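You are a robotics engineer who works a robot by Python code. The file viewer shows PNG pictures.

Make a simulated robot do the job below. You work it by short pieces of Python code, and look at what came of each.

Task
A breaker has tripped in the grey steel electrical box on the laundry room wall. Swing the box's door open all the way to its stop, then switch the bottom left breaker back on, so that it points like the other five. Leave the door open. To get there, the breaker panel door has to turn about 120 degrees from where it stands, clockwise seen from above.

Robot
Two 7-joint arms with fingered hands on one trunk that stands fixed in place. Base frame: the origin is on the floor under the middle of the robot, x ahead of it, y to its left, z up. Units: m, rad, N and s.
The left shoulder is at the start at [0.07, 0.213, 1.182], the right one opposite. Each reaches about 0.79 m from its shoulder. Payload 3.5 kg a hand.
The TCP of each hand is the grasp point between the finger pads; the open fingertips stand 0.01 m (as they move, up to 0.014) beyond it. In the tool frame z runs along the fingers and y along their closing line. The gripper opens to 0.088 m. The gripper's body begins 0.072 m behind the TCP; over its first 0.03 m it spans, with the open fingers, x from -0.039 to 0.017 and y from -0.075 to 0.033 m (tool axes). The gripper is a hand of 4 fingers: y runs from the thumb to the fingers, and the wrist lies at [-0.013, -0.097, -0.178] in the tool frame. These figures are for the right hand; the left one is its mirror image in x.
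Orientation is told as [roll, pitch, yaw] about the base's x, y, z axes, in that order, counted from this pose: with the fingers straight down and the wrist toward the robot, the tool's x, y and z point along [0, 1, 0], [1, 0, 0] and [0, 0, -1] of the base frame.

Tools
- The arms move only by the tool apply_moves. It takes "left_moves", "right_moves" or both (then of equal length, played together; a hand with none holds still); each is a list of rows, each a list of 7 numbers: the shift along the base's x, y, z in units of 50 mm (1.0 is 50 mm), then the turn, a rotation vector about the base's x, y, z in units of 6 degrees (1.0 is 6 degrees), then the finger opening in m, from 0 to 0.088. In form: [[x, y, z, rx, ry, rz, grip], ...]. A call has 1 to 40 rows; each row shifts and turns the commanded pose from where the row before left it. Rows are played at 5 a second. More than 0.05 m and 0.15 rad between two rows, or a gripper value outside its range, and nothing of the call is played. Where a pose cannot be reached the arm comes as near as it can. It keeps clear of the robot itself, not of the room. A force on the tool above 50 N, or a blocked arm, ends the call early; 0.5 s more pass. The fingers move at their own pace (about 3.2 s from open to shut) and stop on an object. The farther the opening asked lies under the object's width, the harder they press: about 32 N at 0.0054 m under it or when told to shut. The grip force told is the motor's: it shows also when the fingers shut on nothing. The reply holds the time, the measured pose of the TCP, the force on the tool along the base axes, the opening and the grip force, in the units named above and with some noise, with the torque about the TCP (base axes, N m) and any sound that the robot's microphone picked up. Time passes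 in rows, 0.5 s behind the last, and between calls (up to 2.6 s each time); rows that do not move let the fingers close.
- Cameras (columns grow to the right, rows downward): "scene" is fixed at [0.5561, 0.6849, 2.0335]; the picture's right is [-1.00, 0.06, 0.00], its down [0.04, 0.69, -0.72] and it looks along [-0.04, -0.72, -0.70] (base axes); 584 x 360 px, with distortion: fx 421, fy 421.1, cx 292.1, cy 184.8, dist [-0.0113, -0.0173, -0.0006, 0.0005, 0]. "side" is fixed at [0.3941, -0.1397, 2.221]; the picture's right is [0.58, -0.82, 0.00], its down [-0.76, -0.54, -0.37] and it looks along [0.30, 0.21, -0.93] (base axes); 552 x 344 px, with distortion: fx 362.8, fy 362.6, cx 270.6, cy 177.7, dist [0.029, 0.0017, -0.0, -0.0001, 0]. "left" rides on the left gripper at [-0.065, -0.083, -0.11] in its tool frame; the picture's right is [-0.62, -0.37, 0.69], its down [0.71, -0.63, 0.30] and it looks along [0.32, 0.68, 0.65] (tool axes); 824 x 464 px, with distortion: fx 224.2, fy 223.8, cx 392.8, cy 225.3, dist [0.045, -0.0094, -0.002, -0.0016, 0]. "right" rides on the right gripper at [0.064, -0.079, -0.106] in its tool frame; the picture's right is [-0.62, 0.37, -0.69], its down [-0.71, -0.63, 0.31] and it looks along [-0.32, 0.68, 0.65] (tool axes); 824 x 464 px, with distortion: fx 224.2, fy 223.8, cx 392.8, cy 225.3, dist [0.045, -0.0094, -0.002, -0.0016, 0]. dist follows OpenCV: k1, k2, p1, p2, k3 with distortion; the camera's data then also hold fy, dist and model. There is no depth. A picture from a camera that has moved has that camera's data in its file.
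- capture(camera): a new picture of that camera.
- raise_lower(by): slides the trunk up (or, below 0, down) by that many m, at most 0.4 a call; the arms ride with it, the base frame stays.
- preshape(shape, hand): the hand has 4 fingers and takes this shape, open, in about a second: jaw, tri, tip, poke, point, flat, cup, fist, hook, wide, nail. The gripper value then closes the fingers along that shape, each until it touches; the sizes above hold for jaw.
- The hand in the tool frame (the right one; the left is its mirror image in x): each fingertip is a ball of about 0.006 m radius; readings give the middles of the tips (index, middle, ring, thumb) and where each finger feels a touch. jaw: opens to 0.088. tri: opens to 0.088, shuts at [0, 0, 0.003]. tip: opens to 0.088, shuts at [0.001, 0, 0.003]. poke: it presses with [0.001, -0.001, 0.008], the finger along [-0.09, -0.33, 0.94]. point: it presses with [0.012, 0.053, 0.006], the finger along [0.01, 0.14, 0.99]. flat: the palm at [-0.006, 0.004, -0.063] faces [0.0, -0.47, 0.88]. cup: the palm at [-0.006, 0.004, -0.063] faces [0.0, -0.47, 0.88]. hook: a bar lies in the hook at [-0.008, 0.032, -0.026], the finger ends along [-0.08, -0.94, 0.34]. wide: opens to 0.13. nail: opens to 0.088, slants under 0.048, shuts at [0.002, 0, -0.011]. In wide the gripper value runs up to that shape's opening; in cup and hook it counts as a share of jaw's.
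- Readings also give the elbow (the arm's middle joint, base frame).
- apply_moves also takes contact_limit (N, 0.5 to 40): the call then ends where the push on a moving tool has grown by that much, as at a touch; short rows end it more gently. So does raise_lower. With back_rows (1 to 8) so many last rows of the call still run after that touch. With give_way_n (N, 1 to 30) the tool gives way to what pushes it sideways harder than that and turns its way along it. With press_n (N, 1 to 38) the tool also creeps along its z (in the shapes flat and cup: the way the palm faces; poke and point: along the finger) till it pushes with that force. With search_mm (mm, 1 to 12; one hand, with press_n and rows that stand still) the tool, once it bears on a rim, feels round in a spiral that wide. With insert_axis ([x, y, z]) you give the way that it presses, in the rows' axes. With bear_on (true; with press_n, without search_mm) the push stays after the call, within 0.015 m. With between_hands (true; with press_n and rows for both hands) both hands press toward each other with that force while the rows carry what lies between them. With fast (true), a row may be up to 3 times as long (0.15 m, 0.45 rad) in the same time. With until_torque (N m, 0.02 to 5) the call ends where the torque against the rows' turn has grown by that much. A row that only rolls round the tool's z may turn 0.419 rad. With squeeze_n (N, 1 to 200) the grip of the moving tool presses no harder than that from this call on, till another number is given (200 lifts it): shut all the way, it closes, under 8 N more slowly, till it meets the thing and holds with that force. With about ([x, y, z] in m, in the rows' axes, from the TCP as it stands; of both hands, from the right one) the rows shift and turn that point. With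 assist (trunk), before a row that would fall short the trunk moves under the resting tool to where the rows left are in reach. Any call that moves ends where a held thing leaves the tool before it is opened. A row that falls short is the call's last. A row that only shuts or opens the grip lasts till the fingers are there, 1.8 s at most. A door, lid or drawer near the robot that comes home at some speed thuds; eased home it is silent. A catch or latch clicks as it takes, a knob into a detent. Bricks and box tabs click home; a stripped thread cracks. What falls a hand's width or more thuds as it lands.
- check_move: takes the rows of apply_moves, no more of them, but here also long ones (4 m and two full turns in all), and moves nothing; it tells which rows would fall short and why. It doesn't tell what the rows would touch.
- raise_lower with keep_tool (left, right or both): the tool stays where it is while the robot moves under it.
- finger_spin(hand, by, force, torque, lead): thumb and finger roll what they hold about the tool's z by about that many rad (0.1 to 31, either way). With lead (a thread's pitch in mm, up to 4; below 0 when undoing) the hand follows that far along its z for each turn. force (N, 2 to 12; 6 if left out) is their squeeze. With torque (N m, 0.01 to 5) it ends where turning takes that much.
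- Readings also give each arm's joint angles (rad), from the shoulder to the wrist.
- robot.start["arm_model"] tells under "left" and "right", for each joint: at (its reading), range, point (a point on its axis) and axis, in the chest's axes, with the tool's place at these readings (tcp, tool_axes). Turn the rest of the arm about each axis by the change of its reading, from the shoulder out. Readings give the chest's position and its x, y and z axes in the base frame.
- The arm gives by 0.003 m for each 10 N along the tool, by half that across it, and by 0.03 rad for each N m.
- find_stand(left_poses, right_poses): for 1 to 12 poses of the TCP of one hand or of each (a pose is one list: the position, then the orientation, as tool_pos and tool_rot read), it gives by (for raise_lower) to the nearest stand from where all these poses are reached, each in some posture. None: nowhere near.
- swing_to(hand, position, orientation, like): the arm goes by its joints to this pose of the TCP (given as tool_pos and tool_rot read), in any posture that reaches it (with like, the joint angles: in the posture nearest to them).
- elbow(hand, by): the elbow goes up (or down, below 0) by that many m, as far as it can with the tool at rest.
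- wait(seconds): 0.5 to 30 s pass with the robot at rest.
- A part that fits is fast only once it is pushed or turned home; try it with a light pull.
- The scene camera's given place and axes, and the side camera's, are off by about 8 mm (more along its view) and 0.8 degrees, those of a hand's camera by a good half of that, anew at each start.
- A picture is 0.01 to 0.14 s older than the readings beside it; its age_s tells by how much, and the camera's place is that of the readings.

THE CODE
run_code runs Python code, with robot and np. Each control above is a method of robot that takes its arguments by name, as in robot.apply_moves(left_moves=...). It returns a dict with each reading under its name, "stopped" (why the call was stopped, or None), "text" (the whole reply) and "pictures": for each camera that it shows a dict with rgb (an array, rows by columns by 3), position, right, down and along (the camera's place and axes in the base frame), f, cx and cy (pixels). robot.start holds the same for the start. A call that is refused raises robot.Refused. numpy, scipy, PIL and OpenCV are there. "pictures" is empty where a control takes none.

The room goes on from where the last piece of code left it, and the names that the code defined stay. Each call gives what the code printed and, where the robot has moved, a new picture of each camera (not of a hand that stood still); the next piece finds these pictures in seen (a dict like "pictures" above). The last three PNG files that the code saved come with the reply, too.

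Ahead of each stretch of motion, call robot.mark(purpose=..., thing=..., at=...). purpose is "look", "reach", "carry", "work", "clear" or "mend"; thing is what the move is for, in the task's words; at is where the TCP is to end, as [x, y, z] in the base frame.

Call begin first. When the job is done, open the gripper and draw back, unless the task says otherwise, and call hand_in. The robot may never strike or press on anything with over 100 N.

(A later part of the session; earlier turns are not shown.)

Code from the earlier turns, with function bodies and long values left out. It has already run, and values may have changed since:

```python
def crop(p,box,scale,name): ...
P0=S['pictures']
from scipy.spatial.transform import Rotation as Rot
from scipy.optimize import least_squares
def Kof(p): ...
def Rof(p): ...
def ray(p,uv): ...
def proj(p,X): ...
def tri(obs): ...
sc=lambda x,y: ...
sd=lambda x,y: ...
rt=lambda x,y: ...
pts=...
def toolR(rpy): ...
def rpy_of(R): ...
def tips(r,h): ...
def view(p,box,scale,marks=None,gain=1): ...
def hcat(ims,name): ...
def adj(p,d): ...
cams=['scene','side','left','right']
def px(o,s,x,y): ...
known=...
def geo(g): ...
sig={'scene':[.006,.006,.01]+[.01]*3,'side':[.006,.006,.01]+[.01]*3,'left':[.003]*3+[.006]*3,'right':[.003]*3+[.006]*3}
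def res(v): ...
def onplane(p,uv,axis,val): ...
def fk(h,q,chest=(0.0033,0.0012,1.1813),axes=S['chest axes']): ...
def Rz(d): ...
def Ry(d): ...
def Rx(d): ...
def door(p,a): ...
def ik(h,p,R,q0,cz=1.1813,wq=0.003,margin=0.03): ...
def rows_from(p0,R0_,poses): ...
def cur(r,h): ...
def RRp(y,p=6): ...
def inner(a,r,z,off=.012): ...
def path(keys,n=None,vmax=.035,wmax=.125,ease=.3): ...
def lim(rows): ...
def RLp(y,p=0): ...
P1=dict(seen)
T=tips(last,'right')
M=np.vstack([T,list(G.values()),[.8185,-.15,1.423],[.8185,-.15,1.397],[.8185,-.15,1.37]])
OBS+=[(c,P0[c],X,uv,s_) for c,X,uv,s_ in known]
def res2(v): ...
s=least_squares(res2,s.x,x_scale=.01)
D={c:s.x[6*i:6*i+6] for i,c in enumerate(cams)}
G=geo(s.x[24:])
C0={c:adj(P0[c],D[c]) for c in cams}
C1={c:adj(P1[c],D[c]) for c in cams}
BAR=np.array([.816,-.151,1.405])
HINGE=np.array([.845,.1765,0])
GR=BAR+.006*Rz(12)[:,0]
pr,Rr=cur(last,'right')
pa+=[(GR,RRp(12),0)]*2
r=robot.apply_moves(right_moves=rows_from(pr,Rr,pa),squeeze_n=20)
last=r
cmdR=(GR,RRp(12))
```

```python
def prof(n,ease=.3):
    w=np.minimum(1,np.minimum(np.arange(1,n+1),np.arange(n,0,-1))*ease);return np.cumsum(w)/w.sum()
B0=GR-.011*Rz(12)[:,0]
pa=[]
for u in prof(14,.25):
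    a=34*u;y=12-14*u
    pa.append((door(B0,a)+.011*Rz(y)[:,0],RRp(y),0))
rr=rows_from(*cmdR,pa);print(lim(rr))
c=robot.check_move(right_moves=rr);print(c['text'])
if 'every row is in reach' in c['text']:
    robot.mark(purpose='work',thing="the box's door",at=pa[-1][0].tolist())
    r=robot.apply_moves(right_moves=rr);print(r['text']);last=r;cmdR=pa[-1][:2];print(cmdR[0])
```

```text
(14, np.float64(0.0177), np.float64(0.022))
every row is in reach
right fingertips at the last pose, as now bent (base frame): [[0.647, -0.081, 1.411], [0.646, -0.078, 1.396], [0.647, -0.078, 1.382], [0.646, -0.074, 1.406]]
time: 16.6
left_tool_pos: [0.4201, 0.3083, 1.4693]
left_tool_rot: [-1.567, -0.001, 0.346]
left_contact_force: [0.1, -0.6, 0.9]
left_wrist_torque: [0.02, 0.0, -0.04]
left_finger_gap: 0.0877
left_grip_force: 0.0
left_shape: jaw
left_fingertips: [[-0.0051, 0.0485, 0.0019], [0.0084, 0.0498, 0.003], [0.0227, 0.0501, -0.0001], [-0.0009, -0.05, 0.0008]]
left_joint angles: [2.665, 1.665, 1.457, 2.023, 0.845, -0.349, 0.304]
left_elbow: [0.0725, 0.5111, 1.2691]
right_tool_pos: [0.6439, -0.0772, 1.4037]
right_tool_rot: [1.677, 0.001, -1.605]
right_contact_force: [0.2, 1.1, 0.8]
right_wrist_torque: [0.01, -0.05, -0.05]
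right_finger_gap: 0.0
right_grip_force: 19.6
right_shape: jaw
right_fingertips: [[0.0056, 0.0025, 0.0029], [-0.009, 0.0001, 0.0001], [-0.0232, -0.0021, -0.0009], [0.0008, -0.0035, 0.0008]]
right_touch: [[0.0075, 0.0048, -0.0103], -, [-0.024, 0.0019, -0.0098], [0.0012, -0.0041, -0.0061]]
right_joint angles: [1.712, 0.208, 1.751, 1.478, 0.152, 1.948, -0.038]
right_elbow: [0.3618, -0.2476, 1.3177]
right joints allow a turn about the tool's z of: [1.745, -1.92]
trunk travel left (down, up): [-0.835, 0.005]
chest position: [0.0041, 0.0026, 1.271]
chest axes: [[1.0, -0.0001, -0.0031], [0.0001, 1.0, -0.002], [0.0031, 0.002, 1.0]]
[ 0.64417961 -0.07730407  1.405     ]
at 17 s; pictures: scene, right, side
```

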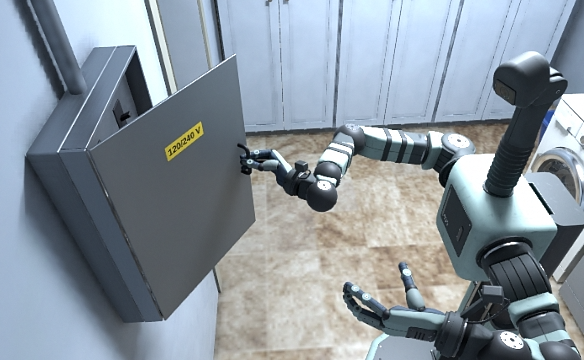

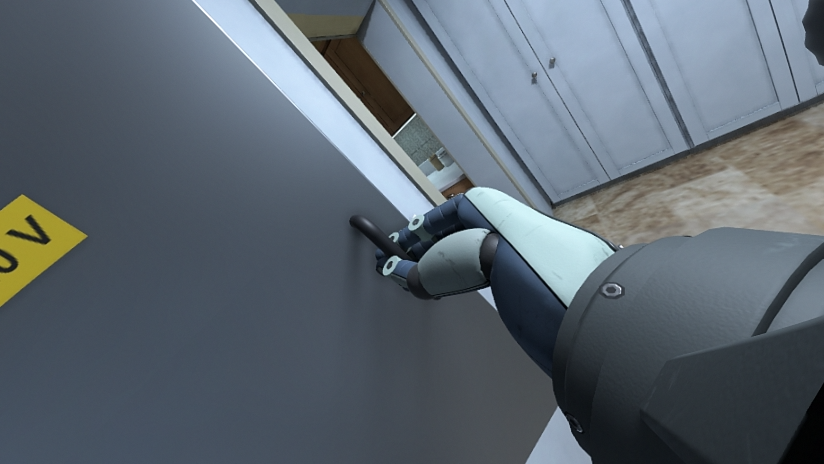

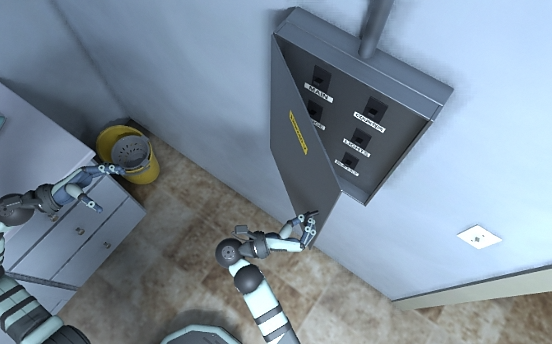

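```python
P2=dict(seen);C2={c:adj(P2[c],D[c]) for c in P2}
def ang(X):return np.degrees(np.arctan2(HINGE[0]-X[0],HINGE[1]-X[1]))
X,e=tri([(C2['scene'],(235,55)),(C2['side'],(341,192))]);print(X,e,ang(X)-ang(G['TR']),np.linalg.norm((X-HINGE)[:2]))
def handpts(p,R,g):
    h=g/2
    chains=[[(h+.006,.004,.0065),(h+.014,-.005,.008),(h*.6+.03,-.03,.009),(.024,-.064,.013),(-.045,-.105,.03),(-.097,-.178,.04)],
            [(-h-.007,.003,.0065),(-h-.015,-.013,.008),(-h*.6-.023,-.04,.012),(-.022,-.075,.016)],[(-.079,-.106,.025),(-.079,-.107,.025)]]
    out=[]
    for ch in chains:
        ch=np.array(ch)
        for a,b in zip(ch[:-1],ch[1:]):
            for t in np.linspace(0,1,6):
                y,z,rad=a+(b-a)*t;out.append(np.r_[(p+R@[0,y,z])[:2],rad])
    return np.array(out)
def clear(p,R,g,a):
    Q=handpts(p,R,g);L=(Q[:,:2]-HINGE[:2])@Rz(a)[:2,:2].T
    dx=np.abs(L[:,0])-.0025;dy=np.maximum(-.356-L[:,1],L[:,1])
    d=np.where((dx>0)|(dy>0),np.hypot(np.maximum(dx,0),np.maximum(dy,0)),np.maximum(dx,dy))-Q[:,2]
    db=np.linalg.norm(L-(BAR-HINGE)[:2],axis=1)-Q[:,2]-.0045
    return d.min(),db.min(),int(d.argmin())
A0=34.5;g=.018
def pushpose(a,gap=0):
    u=(a-A0)/(120-A0);R=RRp(100-10*u,3);z=1.385-.06*min(u,1)
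    from scipy.optimize import brentq
    rad=.322
    Q=handpts(inner(a,rad,z,0),R,g);L=(Q[:,:2]-HINGE[:2])@Rz(a)[:2,:2].T
    m=L[:,1]>-.358
    off=np.max(.0025+Q[m,2]-L[m,0])+gap
    return inner(a,rad,z,off),R,g
keys=[(cmdR[0],cmdR[1],g),(np.array([.616,-.078,1.405]),RRp(2),g),(np.array([.602,-.112,1.402]),RRp(28),g),(np.array([.632,-.150,1.396]),RRp(60,5),g),(np.array([.678,-.140,1.39]),RRp(88,4),g),pushpose(A0,.008)]
keys+=[pushpose(a) for a in [40,50,60,70,80,90,100,110]]
pa=path(keys,n=39,vmax=.021,wmax=.13,ease=.4)
for p,R,_ in pa:
    a=A0
    while clear(p,R,g,a)[0]<0 or (ang(p)>a and np.linalg.norm((p-HINGE)[:2])<.35 and R[1,2]>.9):a+=.25
    print(p.round(3),round(np.degrees(np.arctan2(R[1,2],R[0,2]))),a,np.round(clear(p,R,g,a),4),round(np.linalg.norm((p-HINGE)[:2]),3))
rr=[[0,0,0,0,0,0,g]]+rows_from(*cmdR,pa);print(lim(rr))
print(robot.check_move(right_moves=rr)['text'])
print(robot.check_move(right_moves=rows_from(*cmdR,keys[1:]+[pushpose(a) for a in [115,120,123,126]]))['text'])
view(P2['side'],(270,40,430,210),6,gain=1.8).save('a.png')
```

```text
[ 0.63751965 -0.11618035  1.64424593] [array([0.3, 0.1]), array([ 0.3, -0.3])] 34.935954654406146 0.3587615980191426
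[ 0.635 -0.077  1.405] -1 34.5 [0.0086 0.0045 0.    ] 0.329
[ 0.62  -0.077  1.405] 1 34.5 [0.021  0.0084 0.    ] 0.34
[ 0.606 -0.082  1.405] 6 34.5 [0.0285 0.0192 0.    ] 0.352
[ 0.6   -0.091  1.404] 13 34.5 [0.0289 0.025  0.    ] 0.362
[ 0.6   -0.102  1.403] 21 34.5 [0.026  0.0287 0.    ] 0.371
[ 0.602 -0.113  1.402] 29 34.5 [0.0231 0.0326 0.    ] 0.378
[ 0.607 -0.124  1.401] 37 34.5 [0.0223 0.0373 0.    ] 0.383
[ 0.612 -0.133  1.399] 44 34.5 [0.0235 0.0422 0.    ] 0.387
[ 0.619 -0.141  1.398] 51 34.5 [0.0249 0.047  0.    ] 0.389
[ 0.628 -0.148  1.396] 57 34.5 [ 0.0263  0.0516 30.    ] 0.39
[ 0.638 -0.153  1.395] 64 34.5 [ 0.0255  0.0561 30.    ] 0.389
[ 0.65  -0.156  1.394] 71 34.5 [ 0.0244  0.0596 30.    ] 0.385
[ 0.662 -0.154  1.393] 78 34.5 [ 0.0227  0.0604 30.    ] 0.378
[ 0.674 -0.145  1.391] 85 34.5 [ 0.0194  0.0568 30.    ] 0.365
[ 0.685 -0.128  1.388] 93 34.5 [ 0.0171  0.0483 30.    ] 0.344
[ 0.688 -0.109  1.385] 99 34.5 [ 0.0099  0.0372 30.    ] 0.325
[ 0.677 -0.095  1.383] 101 35.75 [ 0.0005  0.0275 30.    ] 0.319
[ 0.658 -0.086  1.381] 100 39.5 [ 0.0005  0.0277 30.    ] 0.322
[ 0.64  -0.075  1.379] 98 43.25 [ 0.0013  0.0289 30.    ] 0.324
[ 0.625 -0.061  1.377] 98 46.5 [ 0.0006  0.0283 30.    ] 0.324
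[ 0.612 -0.047  1.374] 98 49.75 [ 0.0001  0.0277 30.    ] 0.323
[ 0.599 -0.032  1.372] 98 53.25 [ 0.0008  0.0283 30.    ] 0.322
[ 0.587 -0.016  1.369] 98 56.75 [ 0.0013  0.0289 30.    ] 0.322
[ 0.575 -0.     1.367] 97 60.0 [ 0.0003  0.0282 30.    ] 0.322
[0.565 0.016 1.365] 97 63.5 [ 0.0009  0.0289 30.    ] 0.323
[0.556 0.034 1.362] 96 66.75 [ 0.0001  0.0282 30.    ] 0.323
[0.548 0.052 1.36 ] 96 70.25 [ 0.0007  0.0288 30.    ] 0.322
[0.541 0.071 1.358] 95 73.75 [ 0.0014  0.0295 30.    ] 0.322
[0.535 0.09  1.355] 95 77.0 [ 0.0006  0.0288 30.    ] 0.322
[0.53  0.109 1.353] 95 80.5 [ 0.0013  0.0296 30.    ] 0.322
[0.526 0.128 1.35 ] 94 83.75 [ 0.0006  0.0289 30.    ] 0.322
[0.524 0.148 1.348] 94 87.5 [0.001  0.0311 0.    ] 0.322
[0.523 0.168 1.345] 93 91.0 [0.0001 0.0318 0.    ] 0.322
[0.523 0.188 1.343] 93 94.75 [0.0005 0.0323 0.    ] 0.322
[0.524 0.207 1.34 ] 93 98.5 [0.001  0.0326 0.    ] 0.322
[0.527 0.227 1.338] 92 102.0 [0.0002 0.0318 0.    ] 0.322
[0.531 0.246 1.335] 92 105.75 [0.0007 0.0322 0.    ] 0.322
[0.534 0.262 1.333] 91 108.75 [0.0011 0.0323 0.    ] 0.322
[0.536 0.27  1.332] 91 110.25 [0.0014 0.0323 0.    ] 0.323
(40, np.float64(0.0219), np.float64(0.142))
every row is in reach
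right fingertips at the last pose, as now bent (base frame): [[0.538, 0.272, 1.338], [0.536, 0.27, 1.323], [0.534, 0.27, 1.309], [0.532, 0.27, 1.333]]
every row is in reach
right fingertips at the last pose, as now bent (base frame): [[0.575, 0.351, 1.331], [0.573, 0.349, 1.316], [0.571, 0.349, 1.302], [0.569, 0.349, 1.326]]
at 17 s; pictures: scene, side, a.png
```

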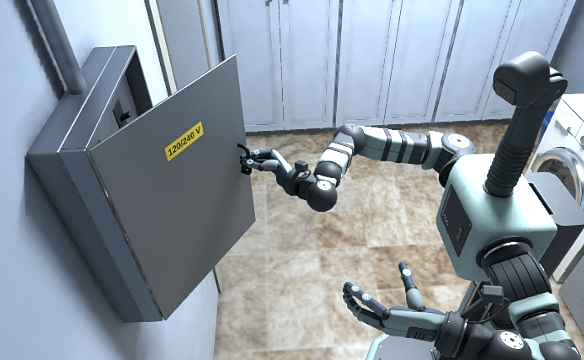

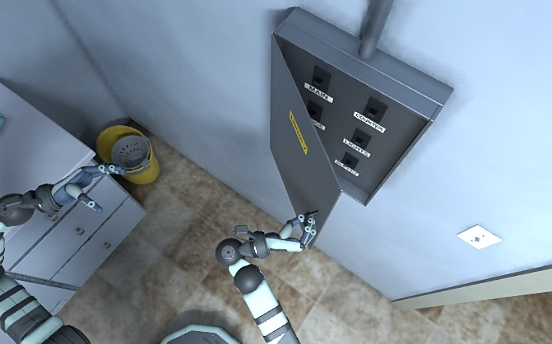

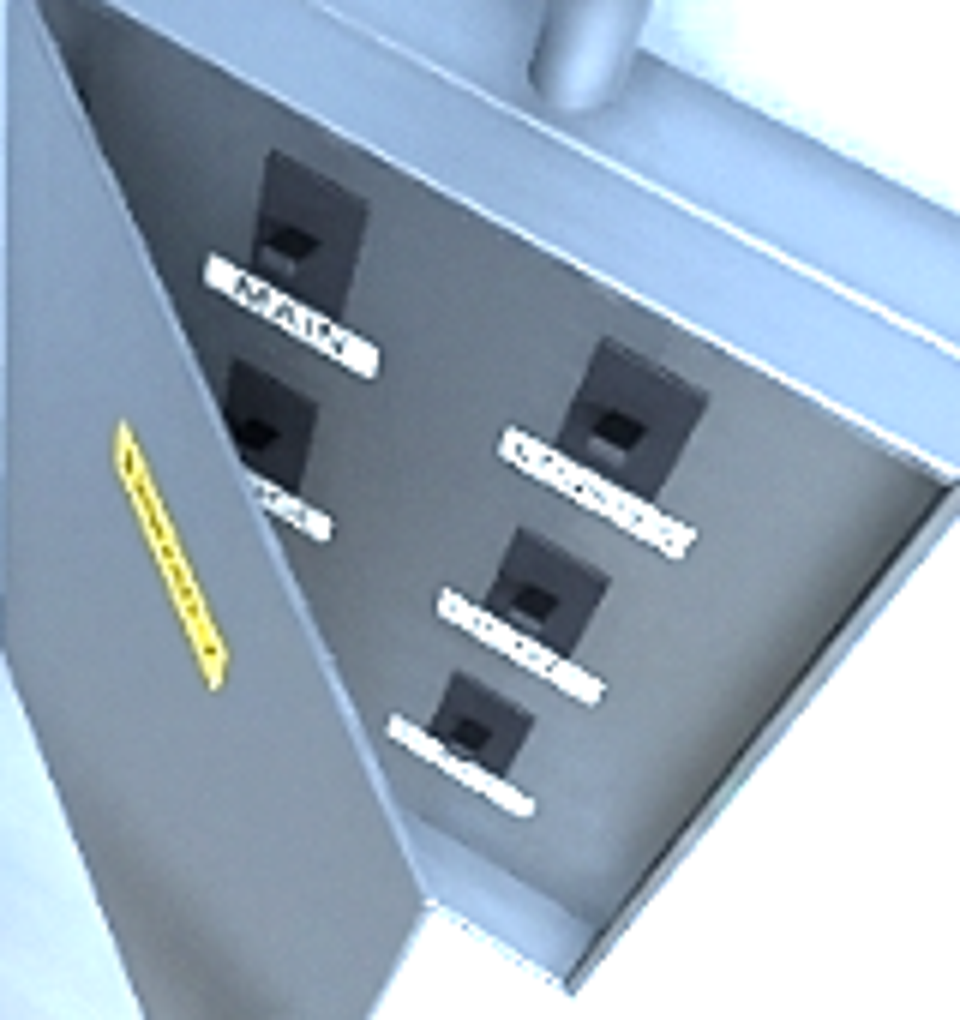

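```python
pa=path(keys[:6],vmax=.025,wmax=.135,ease=.4)
rr=[[0,0,0,0,0,0,g]]+rows_from(*cmdR,pa);print(lim(rr))
robot.mark(purpose='reach',thing="the inner face of the box's door",at=pa[-1][0].tolist())
r=robot.apply_moves(right_moves=rr);last=r;cmdR=pa[-1][:2];print(cmdR[0])
def show(r,h):print('stopped',r['stopped']);print('\n'.join(l for l in r['text'].split('\n') if not l.startswith('left' if h=='right' else 'right')))
show(r,'right')
```

```text
(19, np.float64(0.0166), np.float64(0.13))
[ 0.68776281 -0.10615074  1.385     ]
stopped None
time: 21.9
right_tool_pos: [0.6886, -0.1056, 1.3865]
right_tool_rot: [1.625, 0.007, 0.181]
right_contact_force: [0.5, -0.1, 0.0]
right_wrist_torque: [0.01, 0.02, 0.01]
right_finger_gap: 0.0181
right_grip_force: 0.1
right_shape: jaw
right_fingertips: [[0.0048, 0.0143, 0.0046], [-0.008, 0.015, 0.0033], [-0.0232, 0.0152, -0.0013], [0.0001, -0.0153, 0.0014]]
right_joint angles: [1.689, 0.494, 1.913, 0.689, 0.541, -0.833, -0.267]
right_elbow: [0.3386, -0.3328, 1.3165]
right joints allow a turn about the tool's z of: [0.524, -0.698]
trunk travel left (down, up): [-0.835, 0.005]
chest position: [0.0039, 0.0014, 1.2732]
chest axes: [[1.0, -0.0001, -0.003], [0.0001, 1.0, -0.001], [0.003, 0.001, 1.0]]
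at 22 s; pictures: scene, right, side
```

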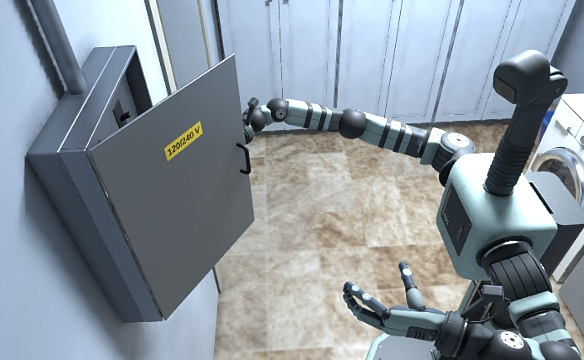

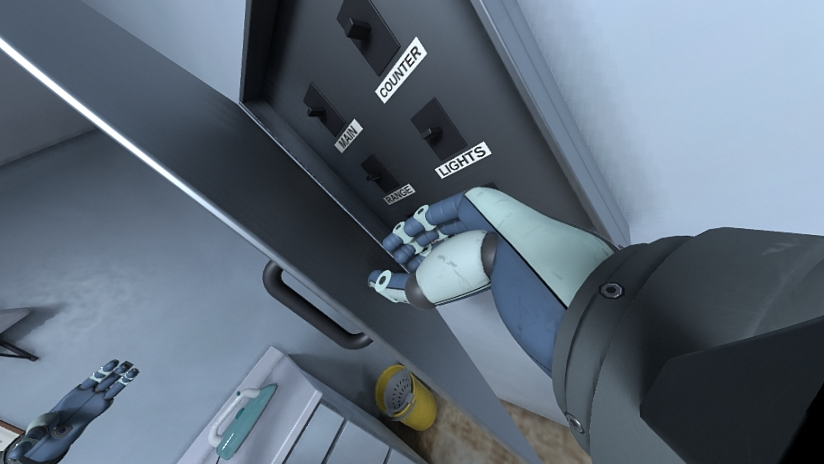

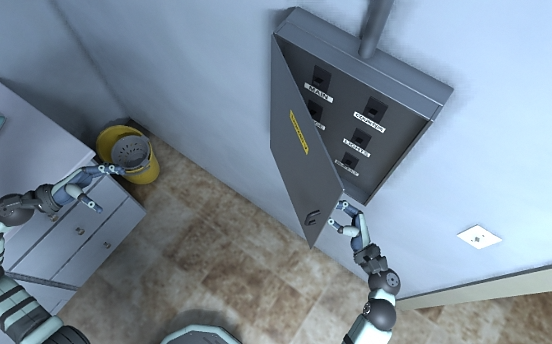

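```python
P3=dict(seen);R3=last
pa=path(keys[5:],n=30,vmax=.021,wmax=.13,ease=.2)
rr=rows_from(*cmdR,pa);print(lim(rr))
c=robot.check_move(right_moves=rr);print(c['text'])
if 'every row is in reach' in c['text']:
    robot.mark(purpose='work',thing="the box's door",at=pushpose(120)[0].tolist())
    r=robot.apply_moves(right_moves=rr);last=r;cmdR=pa[-1][:2];print(cmdR[0]);show(r,'right')
```

```text
(30, np.float64(0.017), np.float64(0.006))
every row is in reach
right fingertips at the last pose, as now bent (base frame): [[0.551, 0.273, 1.337], [0.551, 0.273, 1.323], [0.551, 0.271, 1.309], [0.52, 0.271, 1.332]]
[0.53621408 0.26958268 1.33201754]
stopped None
time: 28.2
right_tool_pos: [0.536, 0.2698, 1.3311]
right_tool_rot: [1.623, 0.006, 0.025]
right_contact_force: [0.6, 0.6, -0.5]
right_wrist_torque: [-0.01, -0.02, 0.01]
right_finger_gap: 0.0181
right_grip_force: 0.1
right_shape: jaw
right_fingertips: [[0.0048, 0.0143, 0.0046], [-0.008, 0.015, 0.0033], [-0.0232, 0.0152, -0.0013], [-0.0002, -0.015, 0.0021]]
right_joint angles: [1.438, 0.01, 1.895, 1.452, 0.171, 0.48, -0.176]
right_elbow: [0.3628, -0.1903, 1.2434]
right joints allow a turn about the tool's z of: [1.222, -1.571]
trunk travel left (down, up): [-0.835, 0.005]
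chest position: [0.0026, 0.0038, 1.2718]
chest axes: [[1.0, 0.0, -0.0026], [0.0, 1.0, -0.0022], [0.0026, 0.0022, 1.0]]
at 28 s; pictures: scene, right, side
```

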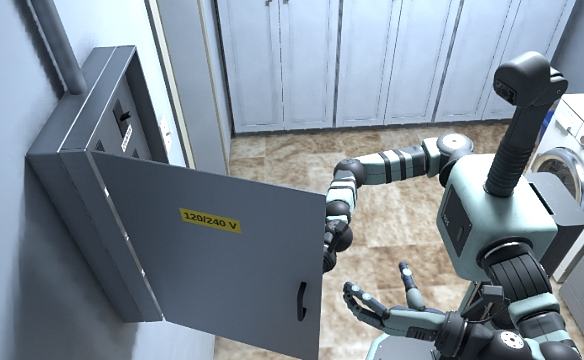

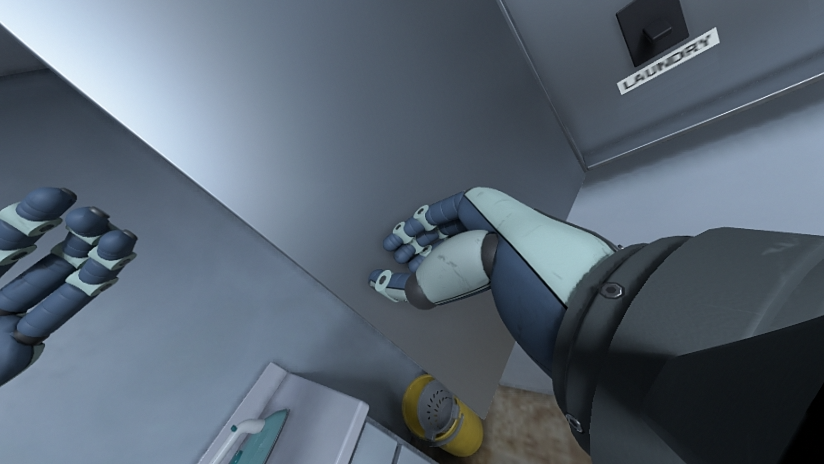

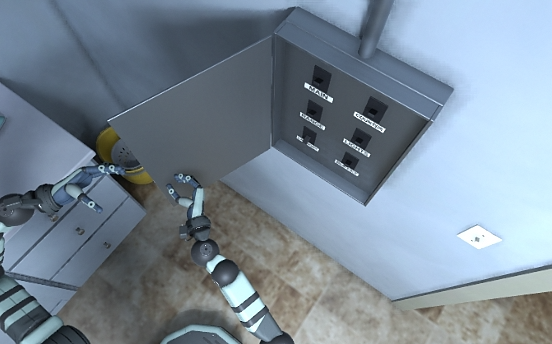

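```python
P4=dict(seen);C4={c:adj(P4[c],D[c]) for c in P4}
X,e=tri([(C4['scene'],(326,195)),(C4['side'],(108,122))]);print(X,e,ang(X)-ang(G['TR']),np.linalg.norm((X-HINGE)[:2]))
pa=[pushpose(a) for a in list(np.arange(110.8,118,.8))+list(np.arange(118.4,126,.4))]
rr=rows_from(*cmdR,pa);print(lim(rr))
c=robot.check_move(right_moves=rr);print(c['text'])
if 'every row is in reach' in c['text']:
    robot.mark(purpose='work',thing="the box's door",at=pushpose(120)[0].tolist())
    r=robot.apply_moves(right_moves=rr,contact_limit=4);last=r;show(r,'right')
```

```text
[0.50425391 0.29507402 1.6464929 ] [array([-0.7, -0.1]), array([-0.4,  0.3])] 108.79027821661332 0.36078760322040976
(29, np.float64(0.0044), np.float64(0.002))
every row is in reach
right fingertips at the last pose, as now bent (base frame): [[0.586, 0.35, 1.33], [0.586, 0.35, 1.316], [0.586, 0.348, 1.302], [0.556, 0.349, 1.325]]
stopped stopped in row 19 (right hand): the force on the tool changed by as much as was asked; the commanded pose now lies on the row's line, as far along as the tool got
time: 32.5
right_tool_pos: [0.5574, 0.3202, 1.3252]
right_tool_rot: [1.63, 0.01, -0.002]
right_contact_force: [-1.3, -2.6, 0.2]
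right_wrist_torque: [-0.04, 0.02, -0.06]
right_finger_gap: 0.0196
right_grip_force: 0.0
right_shape: jaw
right_fingertips: [[0.0047, 0.0152, 0.0026], [-0.0093, 0.014, 0.0033], [-0.0232, 0.0152, -0.0013], [-0.0002, -0.015, 0.0021]]
right_touch: [[0.0011, 0.0152, 0.0087], [-0.0106, 0.0182, 0.0077], -, -]
right_joint angles: [1.475, -0.192, 1.841, 1.141, 0.087, 0.401, -0.201]
right_elbow: [0.3532, -0.1305, 1.2534]
right joints allow a turn about the tool's z of: [0.873, -0.873]
trunk travel left (down, up): [-0.835, 0.005]
chest position: [0.0025, 0.0023, 1.2709]
chest axes: [[1.0, 0.0, -0.0022], [0.0, 1.0, -0.0014], [0.0022, 0.0014, 1.0]]
stopped in row 19 (right hand): the force on the tool changed by as much as was asked; the commanded pose now lies on the row's line, as far along as the tool got
at 32 s; pictures: scene, right, side
```

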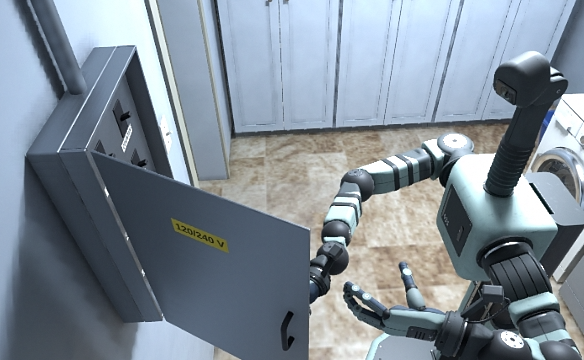

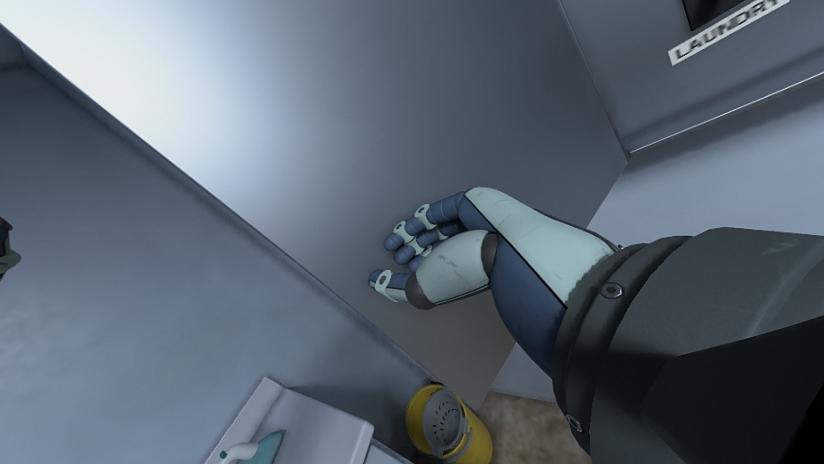

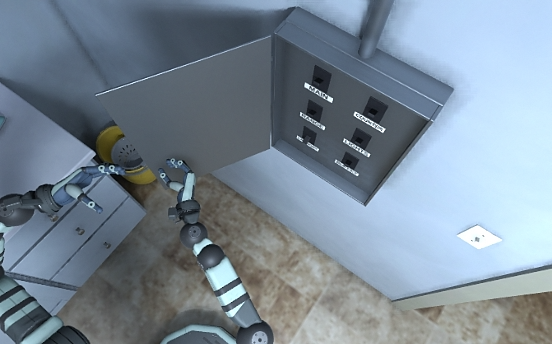

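```python
P5=dict(seen);P5['left']=robot.capture(camera='left')['pictures']['left'];C5={c:adj(P5[c],D[c]) for c in P5}
X,e=tri([(C5['scene'],(309.5,229)),(C5['side'],(96,95))]);print(X,e,ang(X)-ang(G['TR']),np.linalg.norm((X-HINGE)[:2]))
hcat([view(P5['side'],(285,55,400,180),8,gain=2),view(P5['left'],(380,110,560,310),5,gain=1.6)],'a.png')
view(P4['right'],(600,0,730,100),10,gain=2.5).save('b.png')
view(P3['right'],(290,0,510,215),6,gain=2.5).save('c.png')
```

```text
[0.5315365  0.35249599 1.64839062] [array([-1.4, -0.2]), array([-0.7,  0.6])] 118.91552151474994 0.35949124559797135
at 32 s; pictures: a.png, b.png, c.png
```

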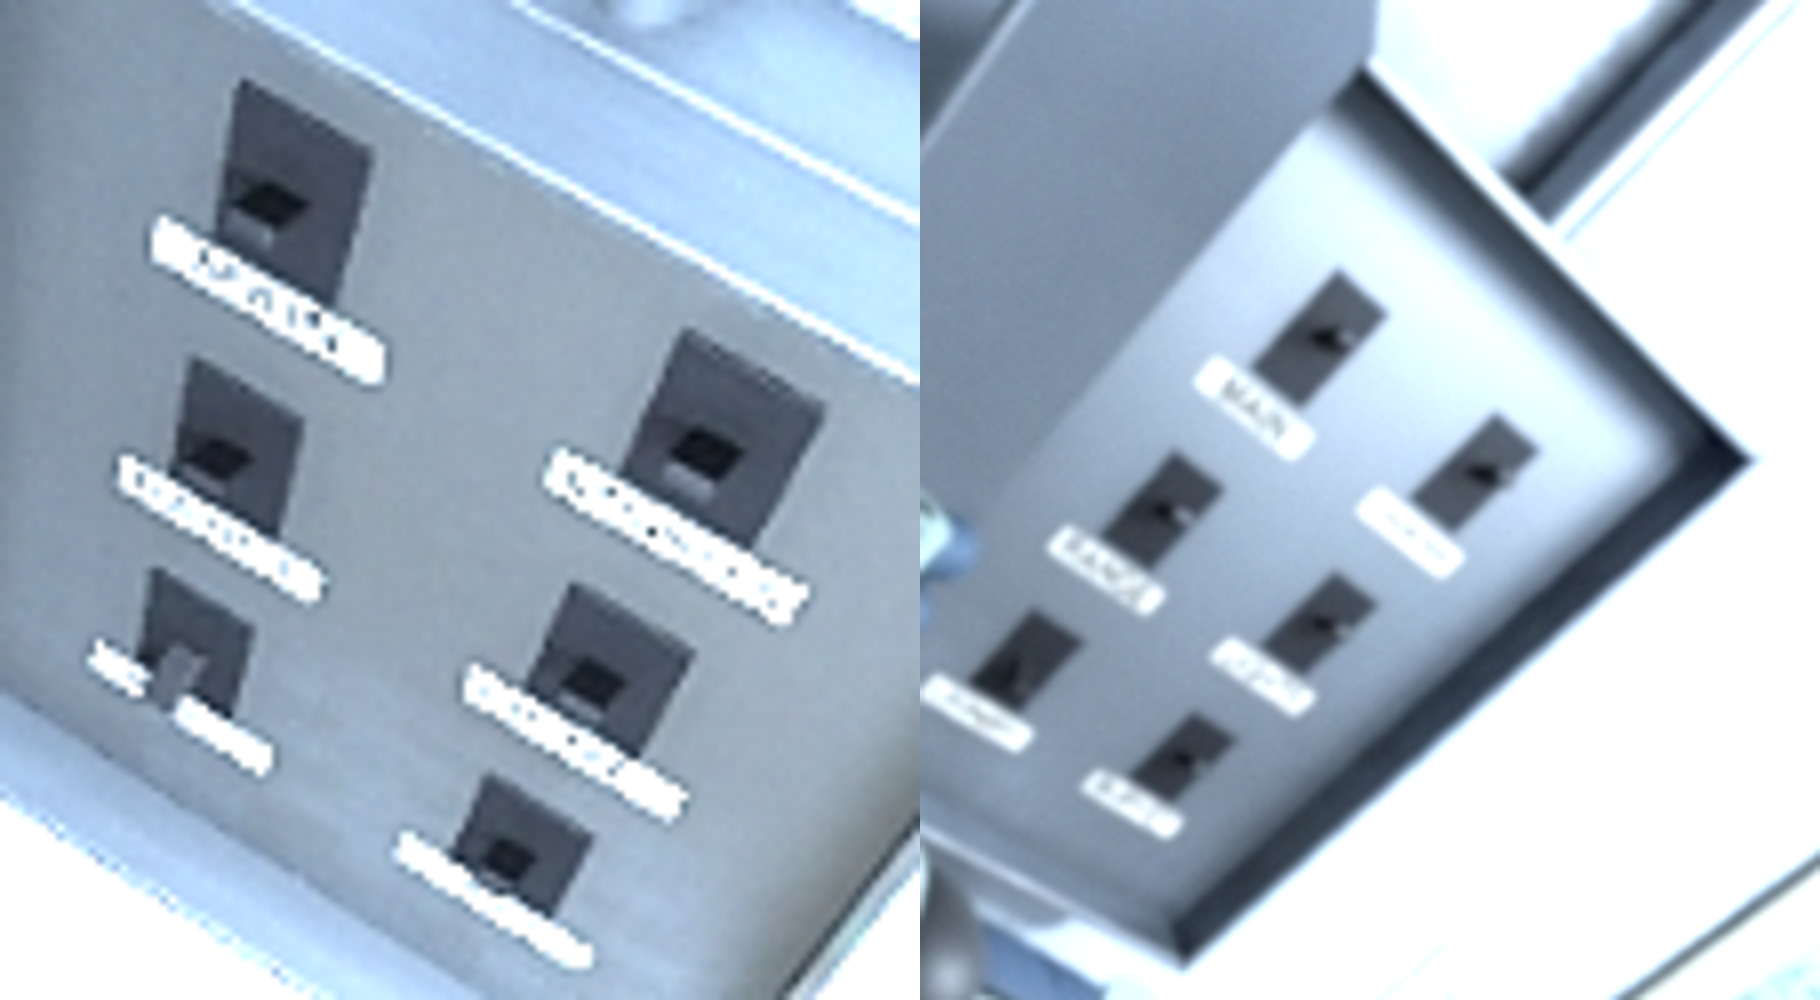

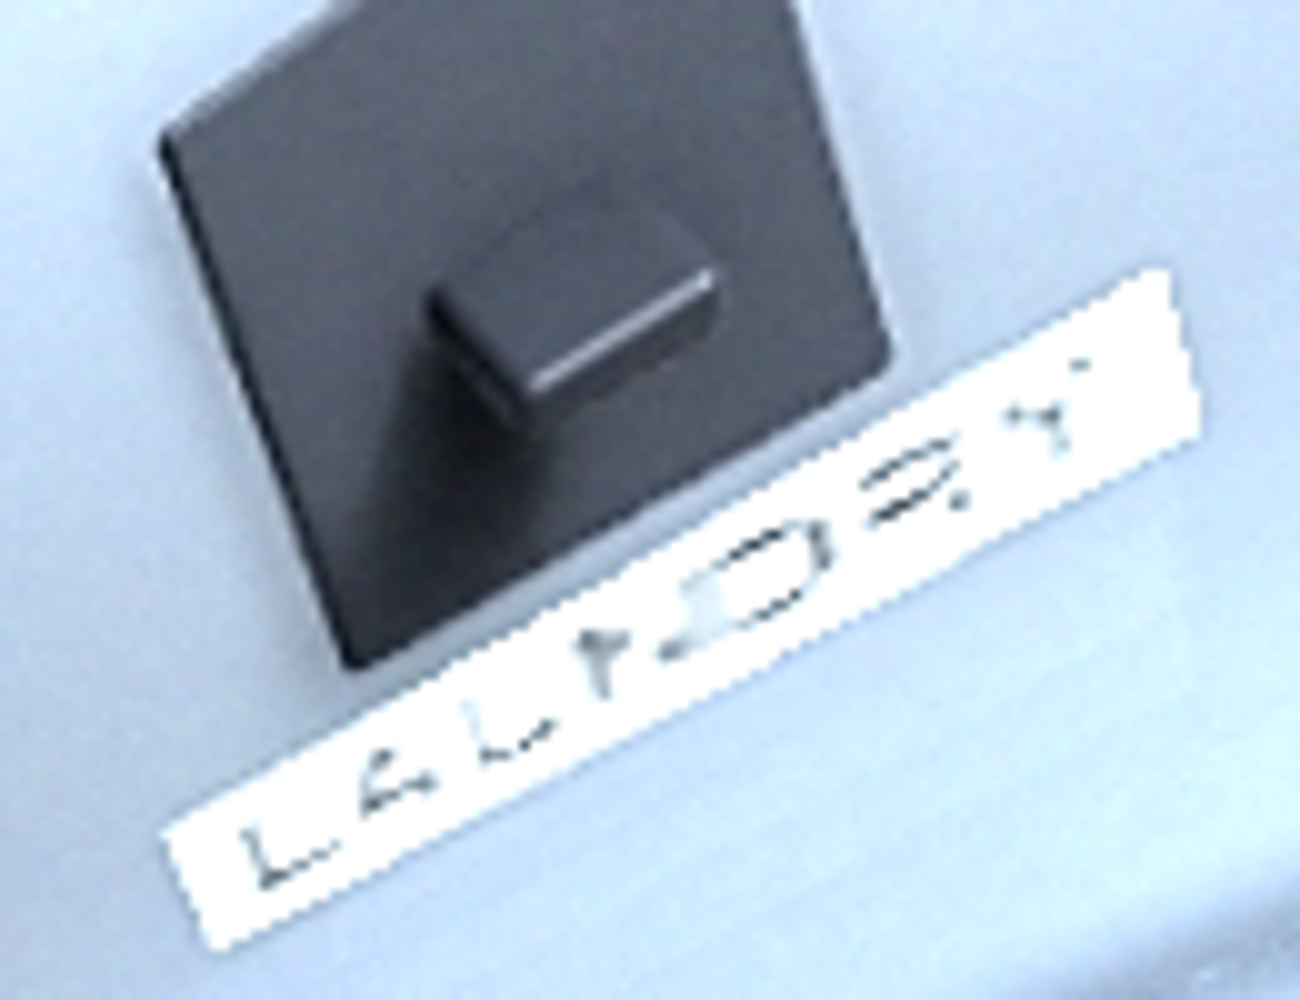

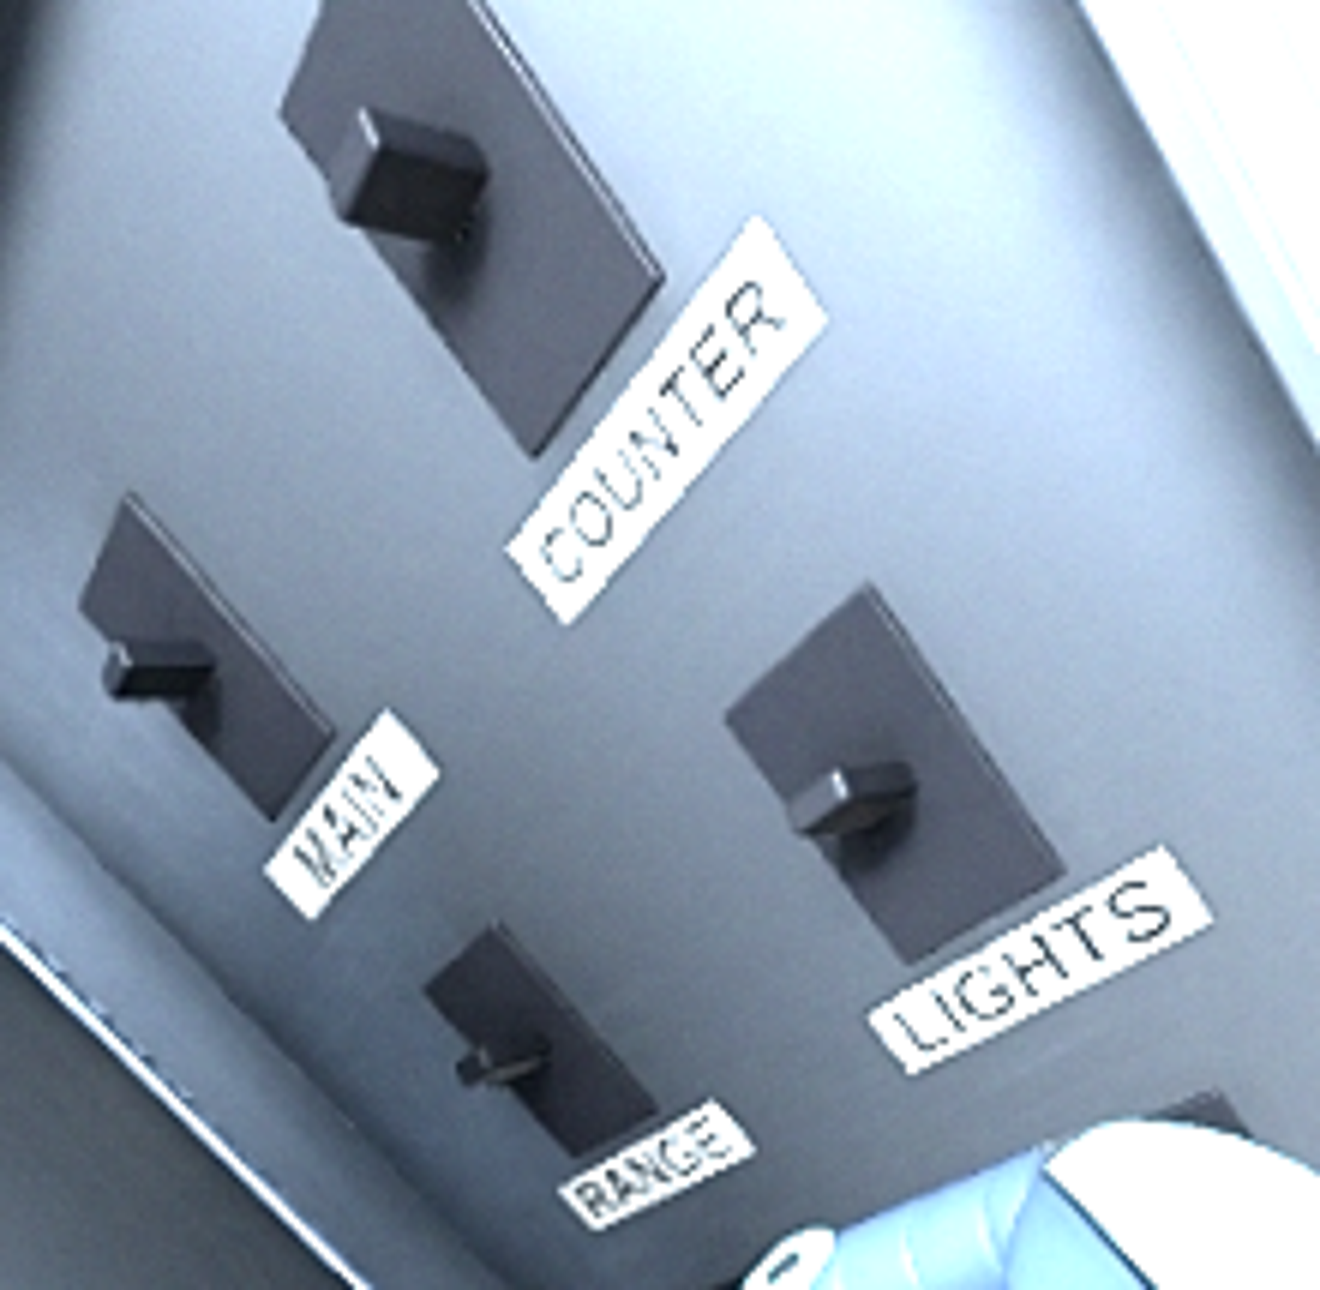

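```python
# plate corners: (col,row,sy,sz) col 0 = left, row 0 = top ; sy +1 = left edge, sz +1 = top edge
PO=[]
def add(c,p,o,sc_,lst,s_):
    for key,q in lst: PO.append((c,p,key,px(o,sc_,*q),s_))
add('side',P5['side'],(285,55),8,[((0,0,1,1),(238,84)),((0,0,-1,1),(372,157)),((0,1,1,1),(189,361)),((0,1,-1,1),(301,425)),((0,2,1,1),(151,571)),((0,2,-1,1),(252,629)),((1,0,1,1),(680,333)),((1,0,-1,1),(823,411)),((1,1,1,1),(570,587)),((1,1,-1,1),(692,657)),((1,2,1,1),(485,777)),((1,2,-1,1),(592,839))],.6)
add('left',P5['left'],(380,110),5,[((0,0,1,1),(420,269)),((0,0,-1,1),(468,315)),((0,1,1,1),(257,450)),((0,1,-1,1),(306,489)),((0,2,1,1),(118,608)),((0,2,-1,1),(165,641)),((1,0,1,1),(577,412)),((1,0,-1,1),(618,451)),((1,1,1,1),(418,571)),((1,1,-1,1),(459,605)),((1,2,1,1),(278,711)),((1,2,-1,1),(319,740))],.7)
add('right',P4['right'],(600,0),10,[((0,2,1,1),(170,140)),((0,2,1,-1),(357,672)),((0,2,-1,-1),(893,366))],1.)
add('right',P3['right'],(290,0),6,[((1,0,1,1),(278,115)),((1,0,1,-1),(529,457)),((1,0,-1,-1),(657,277)),((0,0,1,1),(78,607)),((0,0,-1,1),(125,494)),((0,0,-1,-1),(329,735)),((0,0,1,-1),(271,820)),((1,1,1,1),(723,717)),((1,1,-1,1),(864,585)),((1,1,-1,-1),(1060,874)),((1,1,1,-1),(908,967)),((0,1,1,1),(423,990)),((0,1,-1,1),(492,924)),((0,1,-1,-1),(654,1114)),((0,1,1,-1),(577,1157))],1.)
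def pgeo(w,key):
    xf,y0,dy,z0,dz_,hw,hh=w;c,r_,sy,sz=key
    return np.array([xf,y0-c*dy+sy*hw,z0+(2-r_)*dz_+sz*hh])
pics=[];
for o in OBS+PO:
    if o[0] in('left','right') and not any(o[1] is p for p in pics):pics.append(o[1])
def pidx(p):
    for i,q in enumerate(pics):
        if q is p:return i
sig['right']=[.003,.003,.008]+[.006]*3;sig['left']=sig['right']
def res3(v):
    Dd={c:v[6*i:6*i+6] for i,c in enumerate(cams)};G=geo(v[24:38]);r=[];E=v[45:].reshape(-1,6)
    for c in cams: r+=list(Dd[c]/sig[c])
    r+=list((E/([.001]*3+[.002]*3)).ravel())
    for c,p,k,uv,s_ in OBS+PO:
        X=G[k] if isinstance(k,str) else (pgeo(v[38:45],k) if isinstance(k,tuple) else k)
        d=Dd[c]+(E[pidx(p)] if c in('left','right') and not isinstance(k,np.ndarray) else 0)
        r+=list((proj(adj(p,d),X)[0]-uv)/s_)
    return np.array(r)
s3=least_squares(res3,np.r_[s.x,.888,.06,.125,1.27,.13,.02,.035,np.zeros(6*len(pics))],x_scale=.01)
print(s3.cost,len(s3.fun));print(s3.x[:24].reshape(4,6).round(4));print(s3.x[24:38].round(4));print(s3.x[38:45].round(4));print(s3.x[45:].reshape(-1,6).round(4))
print(np.sqrt(np.diag(np.linalg.inv(s3.jac.T@s3.jac)))[38:45].round(4))
D={c:s3.x[6*i:6*i+6] for i,c in enumerate(cams)};W=s3.x[38:45];E=s3.x[45:].reshape(-1,6);G=geo(s3.x[24:38])
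def cam(c,p):
    i=pidx(p);return adj(p,D[c]+(E[i] if i is not None else 0))
# lever: box of half width lw, half thickness lt, length L from a pivot px0 behind plate, angle +-th
def lever(l,c,r_,sgn,sy,st,end=1):
    x0,L,lw,lt,th=l;a=sgn*th
    d=np.array([-np.cos(a),0,np.sin(a)]);n=np.array([np.sin(a),0,np.cos(a)])
    return pgeo(W,(c,r_,0,0))+[x0,sy*lw,0]+end*L*d+st*lt*n
LO=[(cam('right',P4['right']),(0,2,-1,1,1),px((600,0),10,530,390)),(cam('right',P4['right']),(0,2,-1,-1,1),px((600,0),10,718,268)),(cam('right',P4['right']),(0,2,-1,-1,-1),px((600,0),10,712,332)),(cam('right',P4['right']),(0,2,-1,1,-1),px((600,0),10,525,445)),
(cam('right',P3['right']),(1,0,1,-1,1),px((290,0),6,363,107)),(cam('right',P3['right']),(1,0,1,-1,-1),px((290,0),6,380,151)),(cam('right',P3['right']),(1,0,1,1,-1),px((290,0),6,338,218)),
(cam('right',P3['right']),(1,1,1,-1,1),px((290,0),6,835,768)),(cam('right',P3['right']),(1,1,1,-1,-1),px((290,0),6,845,803)),(cam('right',P3['right']),(1,1,1,1,-1),px((290,0),6,797,838)),
(cam('right',P3['right']),(0,0,1,-1,1),px((290,0),6,118,643)),(cam('right',P3['right']),(0,0,1,-1,-1),px((290,0),6,131,668)),(cam('right',P3['right']),(0,0,1,1,-1),px((290,0),6,113,698)),
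(cam('side',P5['side']),(1,0,1,1,1),px((285,55),8,668,460)),(cam('side',P5['side']),(1,0,1,-1,1),px((285,55),8,718,487)),(cam('side',P5['side']),(0,0,1,1,1),px((285,55),8,227,205)),(cam('side',P5['side']),(0,0,1,-1,1),px((285,55),8,274,231))]
sl=least_squares(lambda l:np.r_[np.concatenate([proj(p,lever(l,*k))[0]-uv for p,k,uv in LO]),l[0]/.003],[0,.025,.007,.004,.5],x_scale=.01)
print(sl.x,sl.fun.round(1));LV=sl.x
for sg in(-1,1):print([lever(LV,0,2,sg,0,st).round(4) for st in(-1,1)])
```

```text
32.86079490218041 278
[[-0.0069 -0.0025  0.0035 -0.0105  0.0155 -0.0113]
 [-0.001   0.0016  0.004  -0.0126 -0.005   0.0072]
 [ 0.0004  0.0017 -0.0055 -0.0019  0.0017  0.0018]
 [-0.0023  0.0008 -0.0152  0.0073 -0.0004  0.0068]]
[ 0.8419  0.177  -0.0007  0.3554  1.6474  1.1526  0.3267  1.4398  1.358   0.2274  1.5339  0.128   1.5648  0.0942]
[0.886  0.0692 0.1391 1.2813 0.1293 0.0211 0.034 ]
[[-0.0001  0.0002  0.0003  0.001  -0.0001  0.0003]
 [ 0.0003  0.0003 -0.0003  0.0002 -0.0013 -0.0004]
 [ 0.0002  0.0002 -0.0004  0.0001 -0.0001 -0.    ]
 [-0.0003 -0.0004  0.0001 -0.0009  0.0008  0.0006]
 [-0.0003  0.0004 -0.      0.001   0.0008 -0.0002]
 [ 0.0001 -0.0003 -0.0003 -0.0005 -0.0005  0.0002]
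 [-0.0002  0.0002 -0.0002  0.0004  0.0005  0.0002]]
[0.0011 0.0008 0.0006 0.0013 0.0005 0.0002 0.0003]
[-0.00052102  0.02370858  0.00689725  0.00344125  0.44521609] [-0.3 -0.3 -0.3  0.2  0.9 -0.9  1.  -0.9 -0.5 -0.5 -0.5 -0.8  0.7  0.4 -0.1 -0.   0.4 -0.3  0.3 -0.1 -0.1 -0.3 -0.3  0.  -0.   0.5  0.1 -0.3 -0.5 -0.4  0.7
  0.2  0.   0.  -0.2]
[array([0.8656, 0.0692, 1.2679]), array([0.8626, 0.0692, 1.2741])]
[array([0.8626, 0.0692, 1.2884]), array([0.8656, 0.0692, 1.2946])]
at 32 s; pictures: none, as the robot has not moved
```

```python
SH=np.array([.070,.2135,1.271]);WR=np.array([.013,-.097,-.178]);TIP=np.array([-.012,.052,0.])
def orient(ball,roll,extra=0):
    d=ball-SH;d/=np.linalg.norm(d)
    R=RLp(-50);v=R@(TIP-WR);v/=np.linalg.norm(v)
    ax=np.cross(v,d);R=Rot.from_rotvec(ax/np.linalg.norm(ax)*np.arcsin(np.linalg.norm(ax))).as_matrix()@R
    R=Rot.from_rotvec(-d*np.radians(roll)).as_matrix()@R
    return R@Rx(extra)
pl,Rl=cur(last,'left');pr,Rr=cur(last,'right')
REST=(np.array([.47,-.15,1.31]),RRp(65,0),.088)
for roll in [0,45,70,90]:
    R=orient(np.array([.871,.069,1.272]),roll)
    print('roll',roll,'finger',(R@[-.01,.14,.99]).round(2))
    for x in [.871,.876,.881,.886]:
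        ks=[(pl,Rl,.088)]+[(np.array(b)-R@TIP,R,.088) for b in [(.83,.069,1.25),(x,.069,1.255),(x,.069,1.285)]]
        c=robot.check_move(left_moves=rows_from(pl,Rl,ks),right_moves=rows_from(pr,Rr,[REST]*4))
        q,e,er=ik('left',ks[2][0],R,np.array([1.6,0,1.5,.5,0,0,roll/57]),1.271)
        print(x,c['text'].split('\n')[0],q.round(2),round(e,4))
```

```text
roll 0 finger [ 0.74 -0.67 -0.08]
0.871 every row is in reach [1.57 0.11 1.53 0.58 0.09 0.24 0.06] 0.0
0.876 every row is in reach [1.56 0.06 1.53 0.48 0.09 0.19 0.06] 0.0
0.881 every row is in reach [ 1.56 -0.01  1.53  0.32  0.09  0.1   0.05] 0.0001
0.886 left hand would fall short: row 4 (row 4: the arm is stretched; short by 0.02 m and 0.0 rad; no clear posture reaches the last pose from here; with assist the robot looks for a place from which the rows are in reach) [ 1.56 -0.08  1.46  0.2   0.08  0.04  0.11] 0.0036
roll 45 finger [ 0.75 -0.57  0.32]
0.871 every row is in reach [1.56 0.11 1.52 0.59 0.01 0.18 0.83] 0.0
0.876 every row is in reach [1.55 0.07 1.53 0.49 0.01 0.13 0.83] 0.0
0.881 every row is in reach [ 1.55 -0.01  1.53  0.34  0.01  0.05  0.83] 0.0001
0.886 left hand would fall short: row 3 (row 3: the arm is stretched; short by 0.003 m and 0.0 rad; no clear posture reaches the last pose from here; with assist the robot looks for a place from which the rows are in reach) [ 1.55 -0.07  1.52  0.2   0.01 -0.01  0.84] 0.0034
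roll 70 finger [ 0.79 -0.4   0.47]
0.871 every row is in reach [ 1.55  0.11  1.52  0.58 -0.05  0.18  1.25] 0.0
0.876 every row is in reach [ 1.55  0.07  1.52  0.49 -0.05  0.12  1.25] 0.0
0.881 every row is in reach [ 1.54 -0.01  1.53  0.33 -0.05  0.05  1.25] 0.0001
0.886 left hand would fall short: row 3 (row 3: the arm is stretched; short by 0.003 m and 0.0 rad; no clear posture reaches the last pose from here; with assist the robot looks for a place from which the rows are in reach) [ 1.54 -0.07  1.59  0.2  -0.04 -0.02  1.2 ] 0.0034
roll 90 finger [ 0.82 -0.23  0.53]
0.871 every row is in reach [ 1.54  0.11  1.52  0.58 -0.1   0.19  1.59] 0.0
0.876 every row is in reach [ 1.54  0.06  1.52  0.48 -0.1   0.13  1.59] 0.0
0.881 every row is in reach [ 1.54 -0.01  1.53  0.32 -0.1   0.05  1.6 ] 0.0001
0.886 left hand would fall short: row 4 (row 4: the arm is stretched; short by 0.02 m and 0.0 rad; no clear posture reaches the last pose from here; with assist the robot looks for a place from which the rows are in reach) [ 1.53 -0.07  1.65  0.2  -0.07 -0.02  1.48] 0.0035
at 32 s; pictures: scene, side
```

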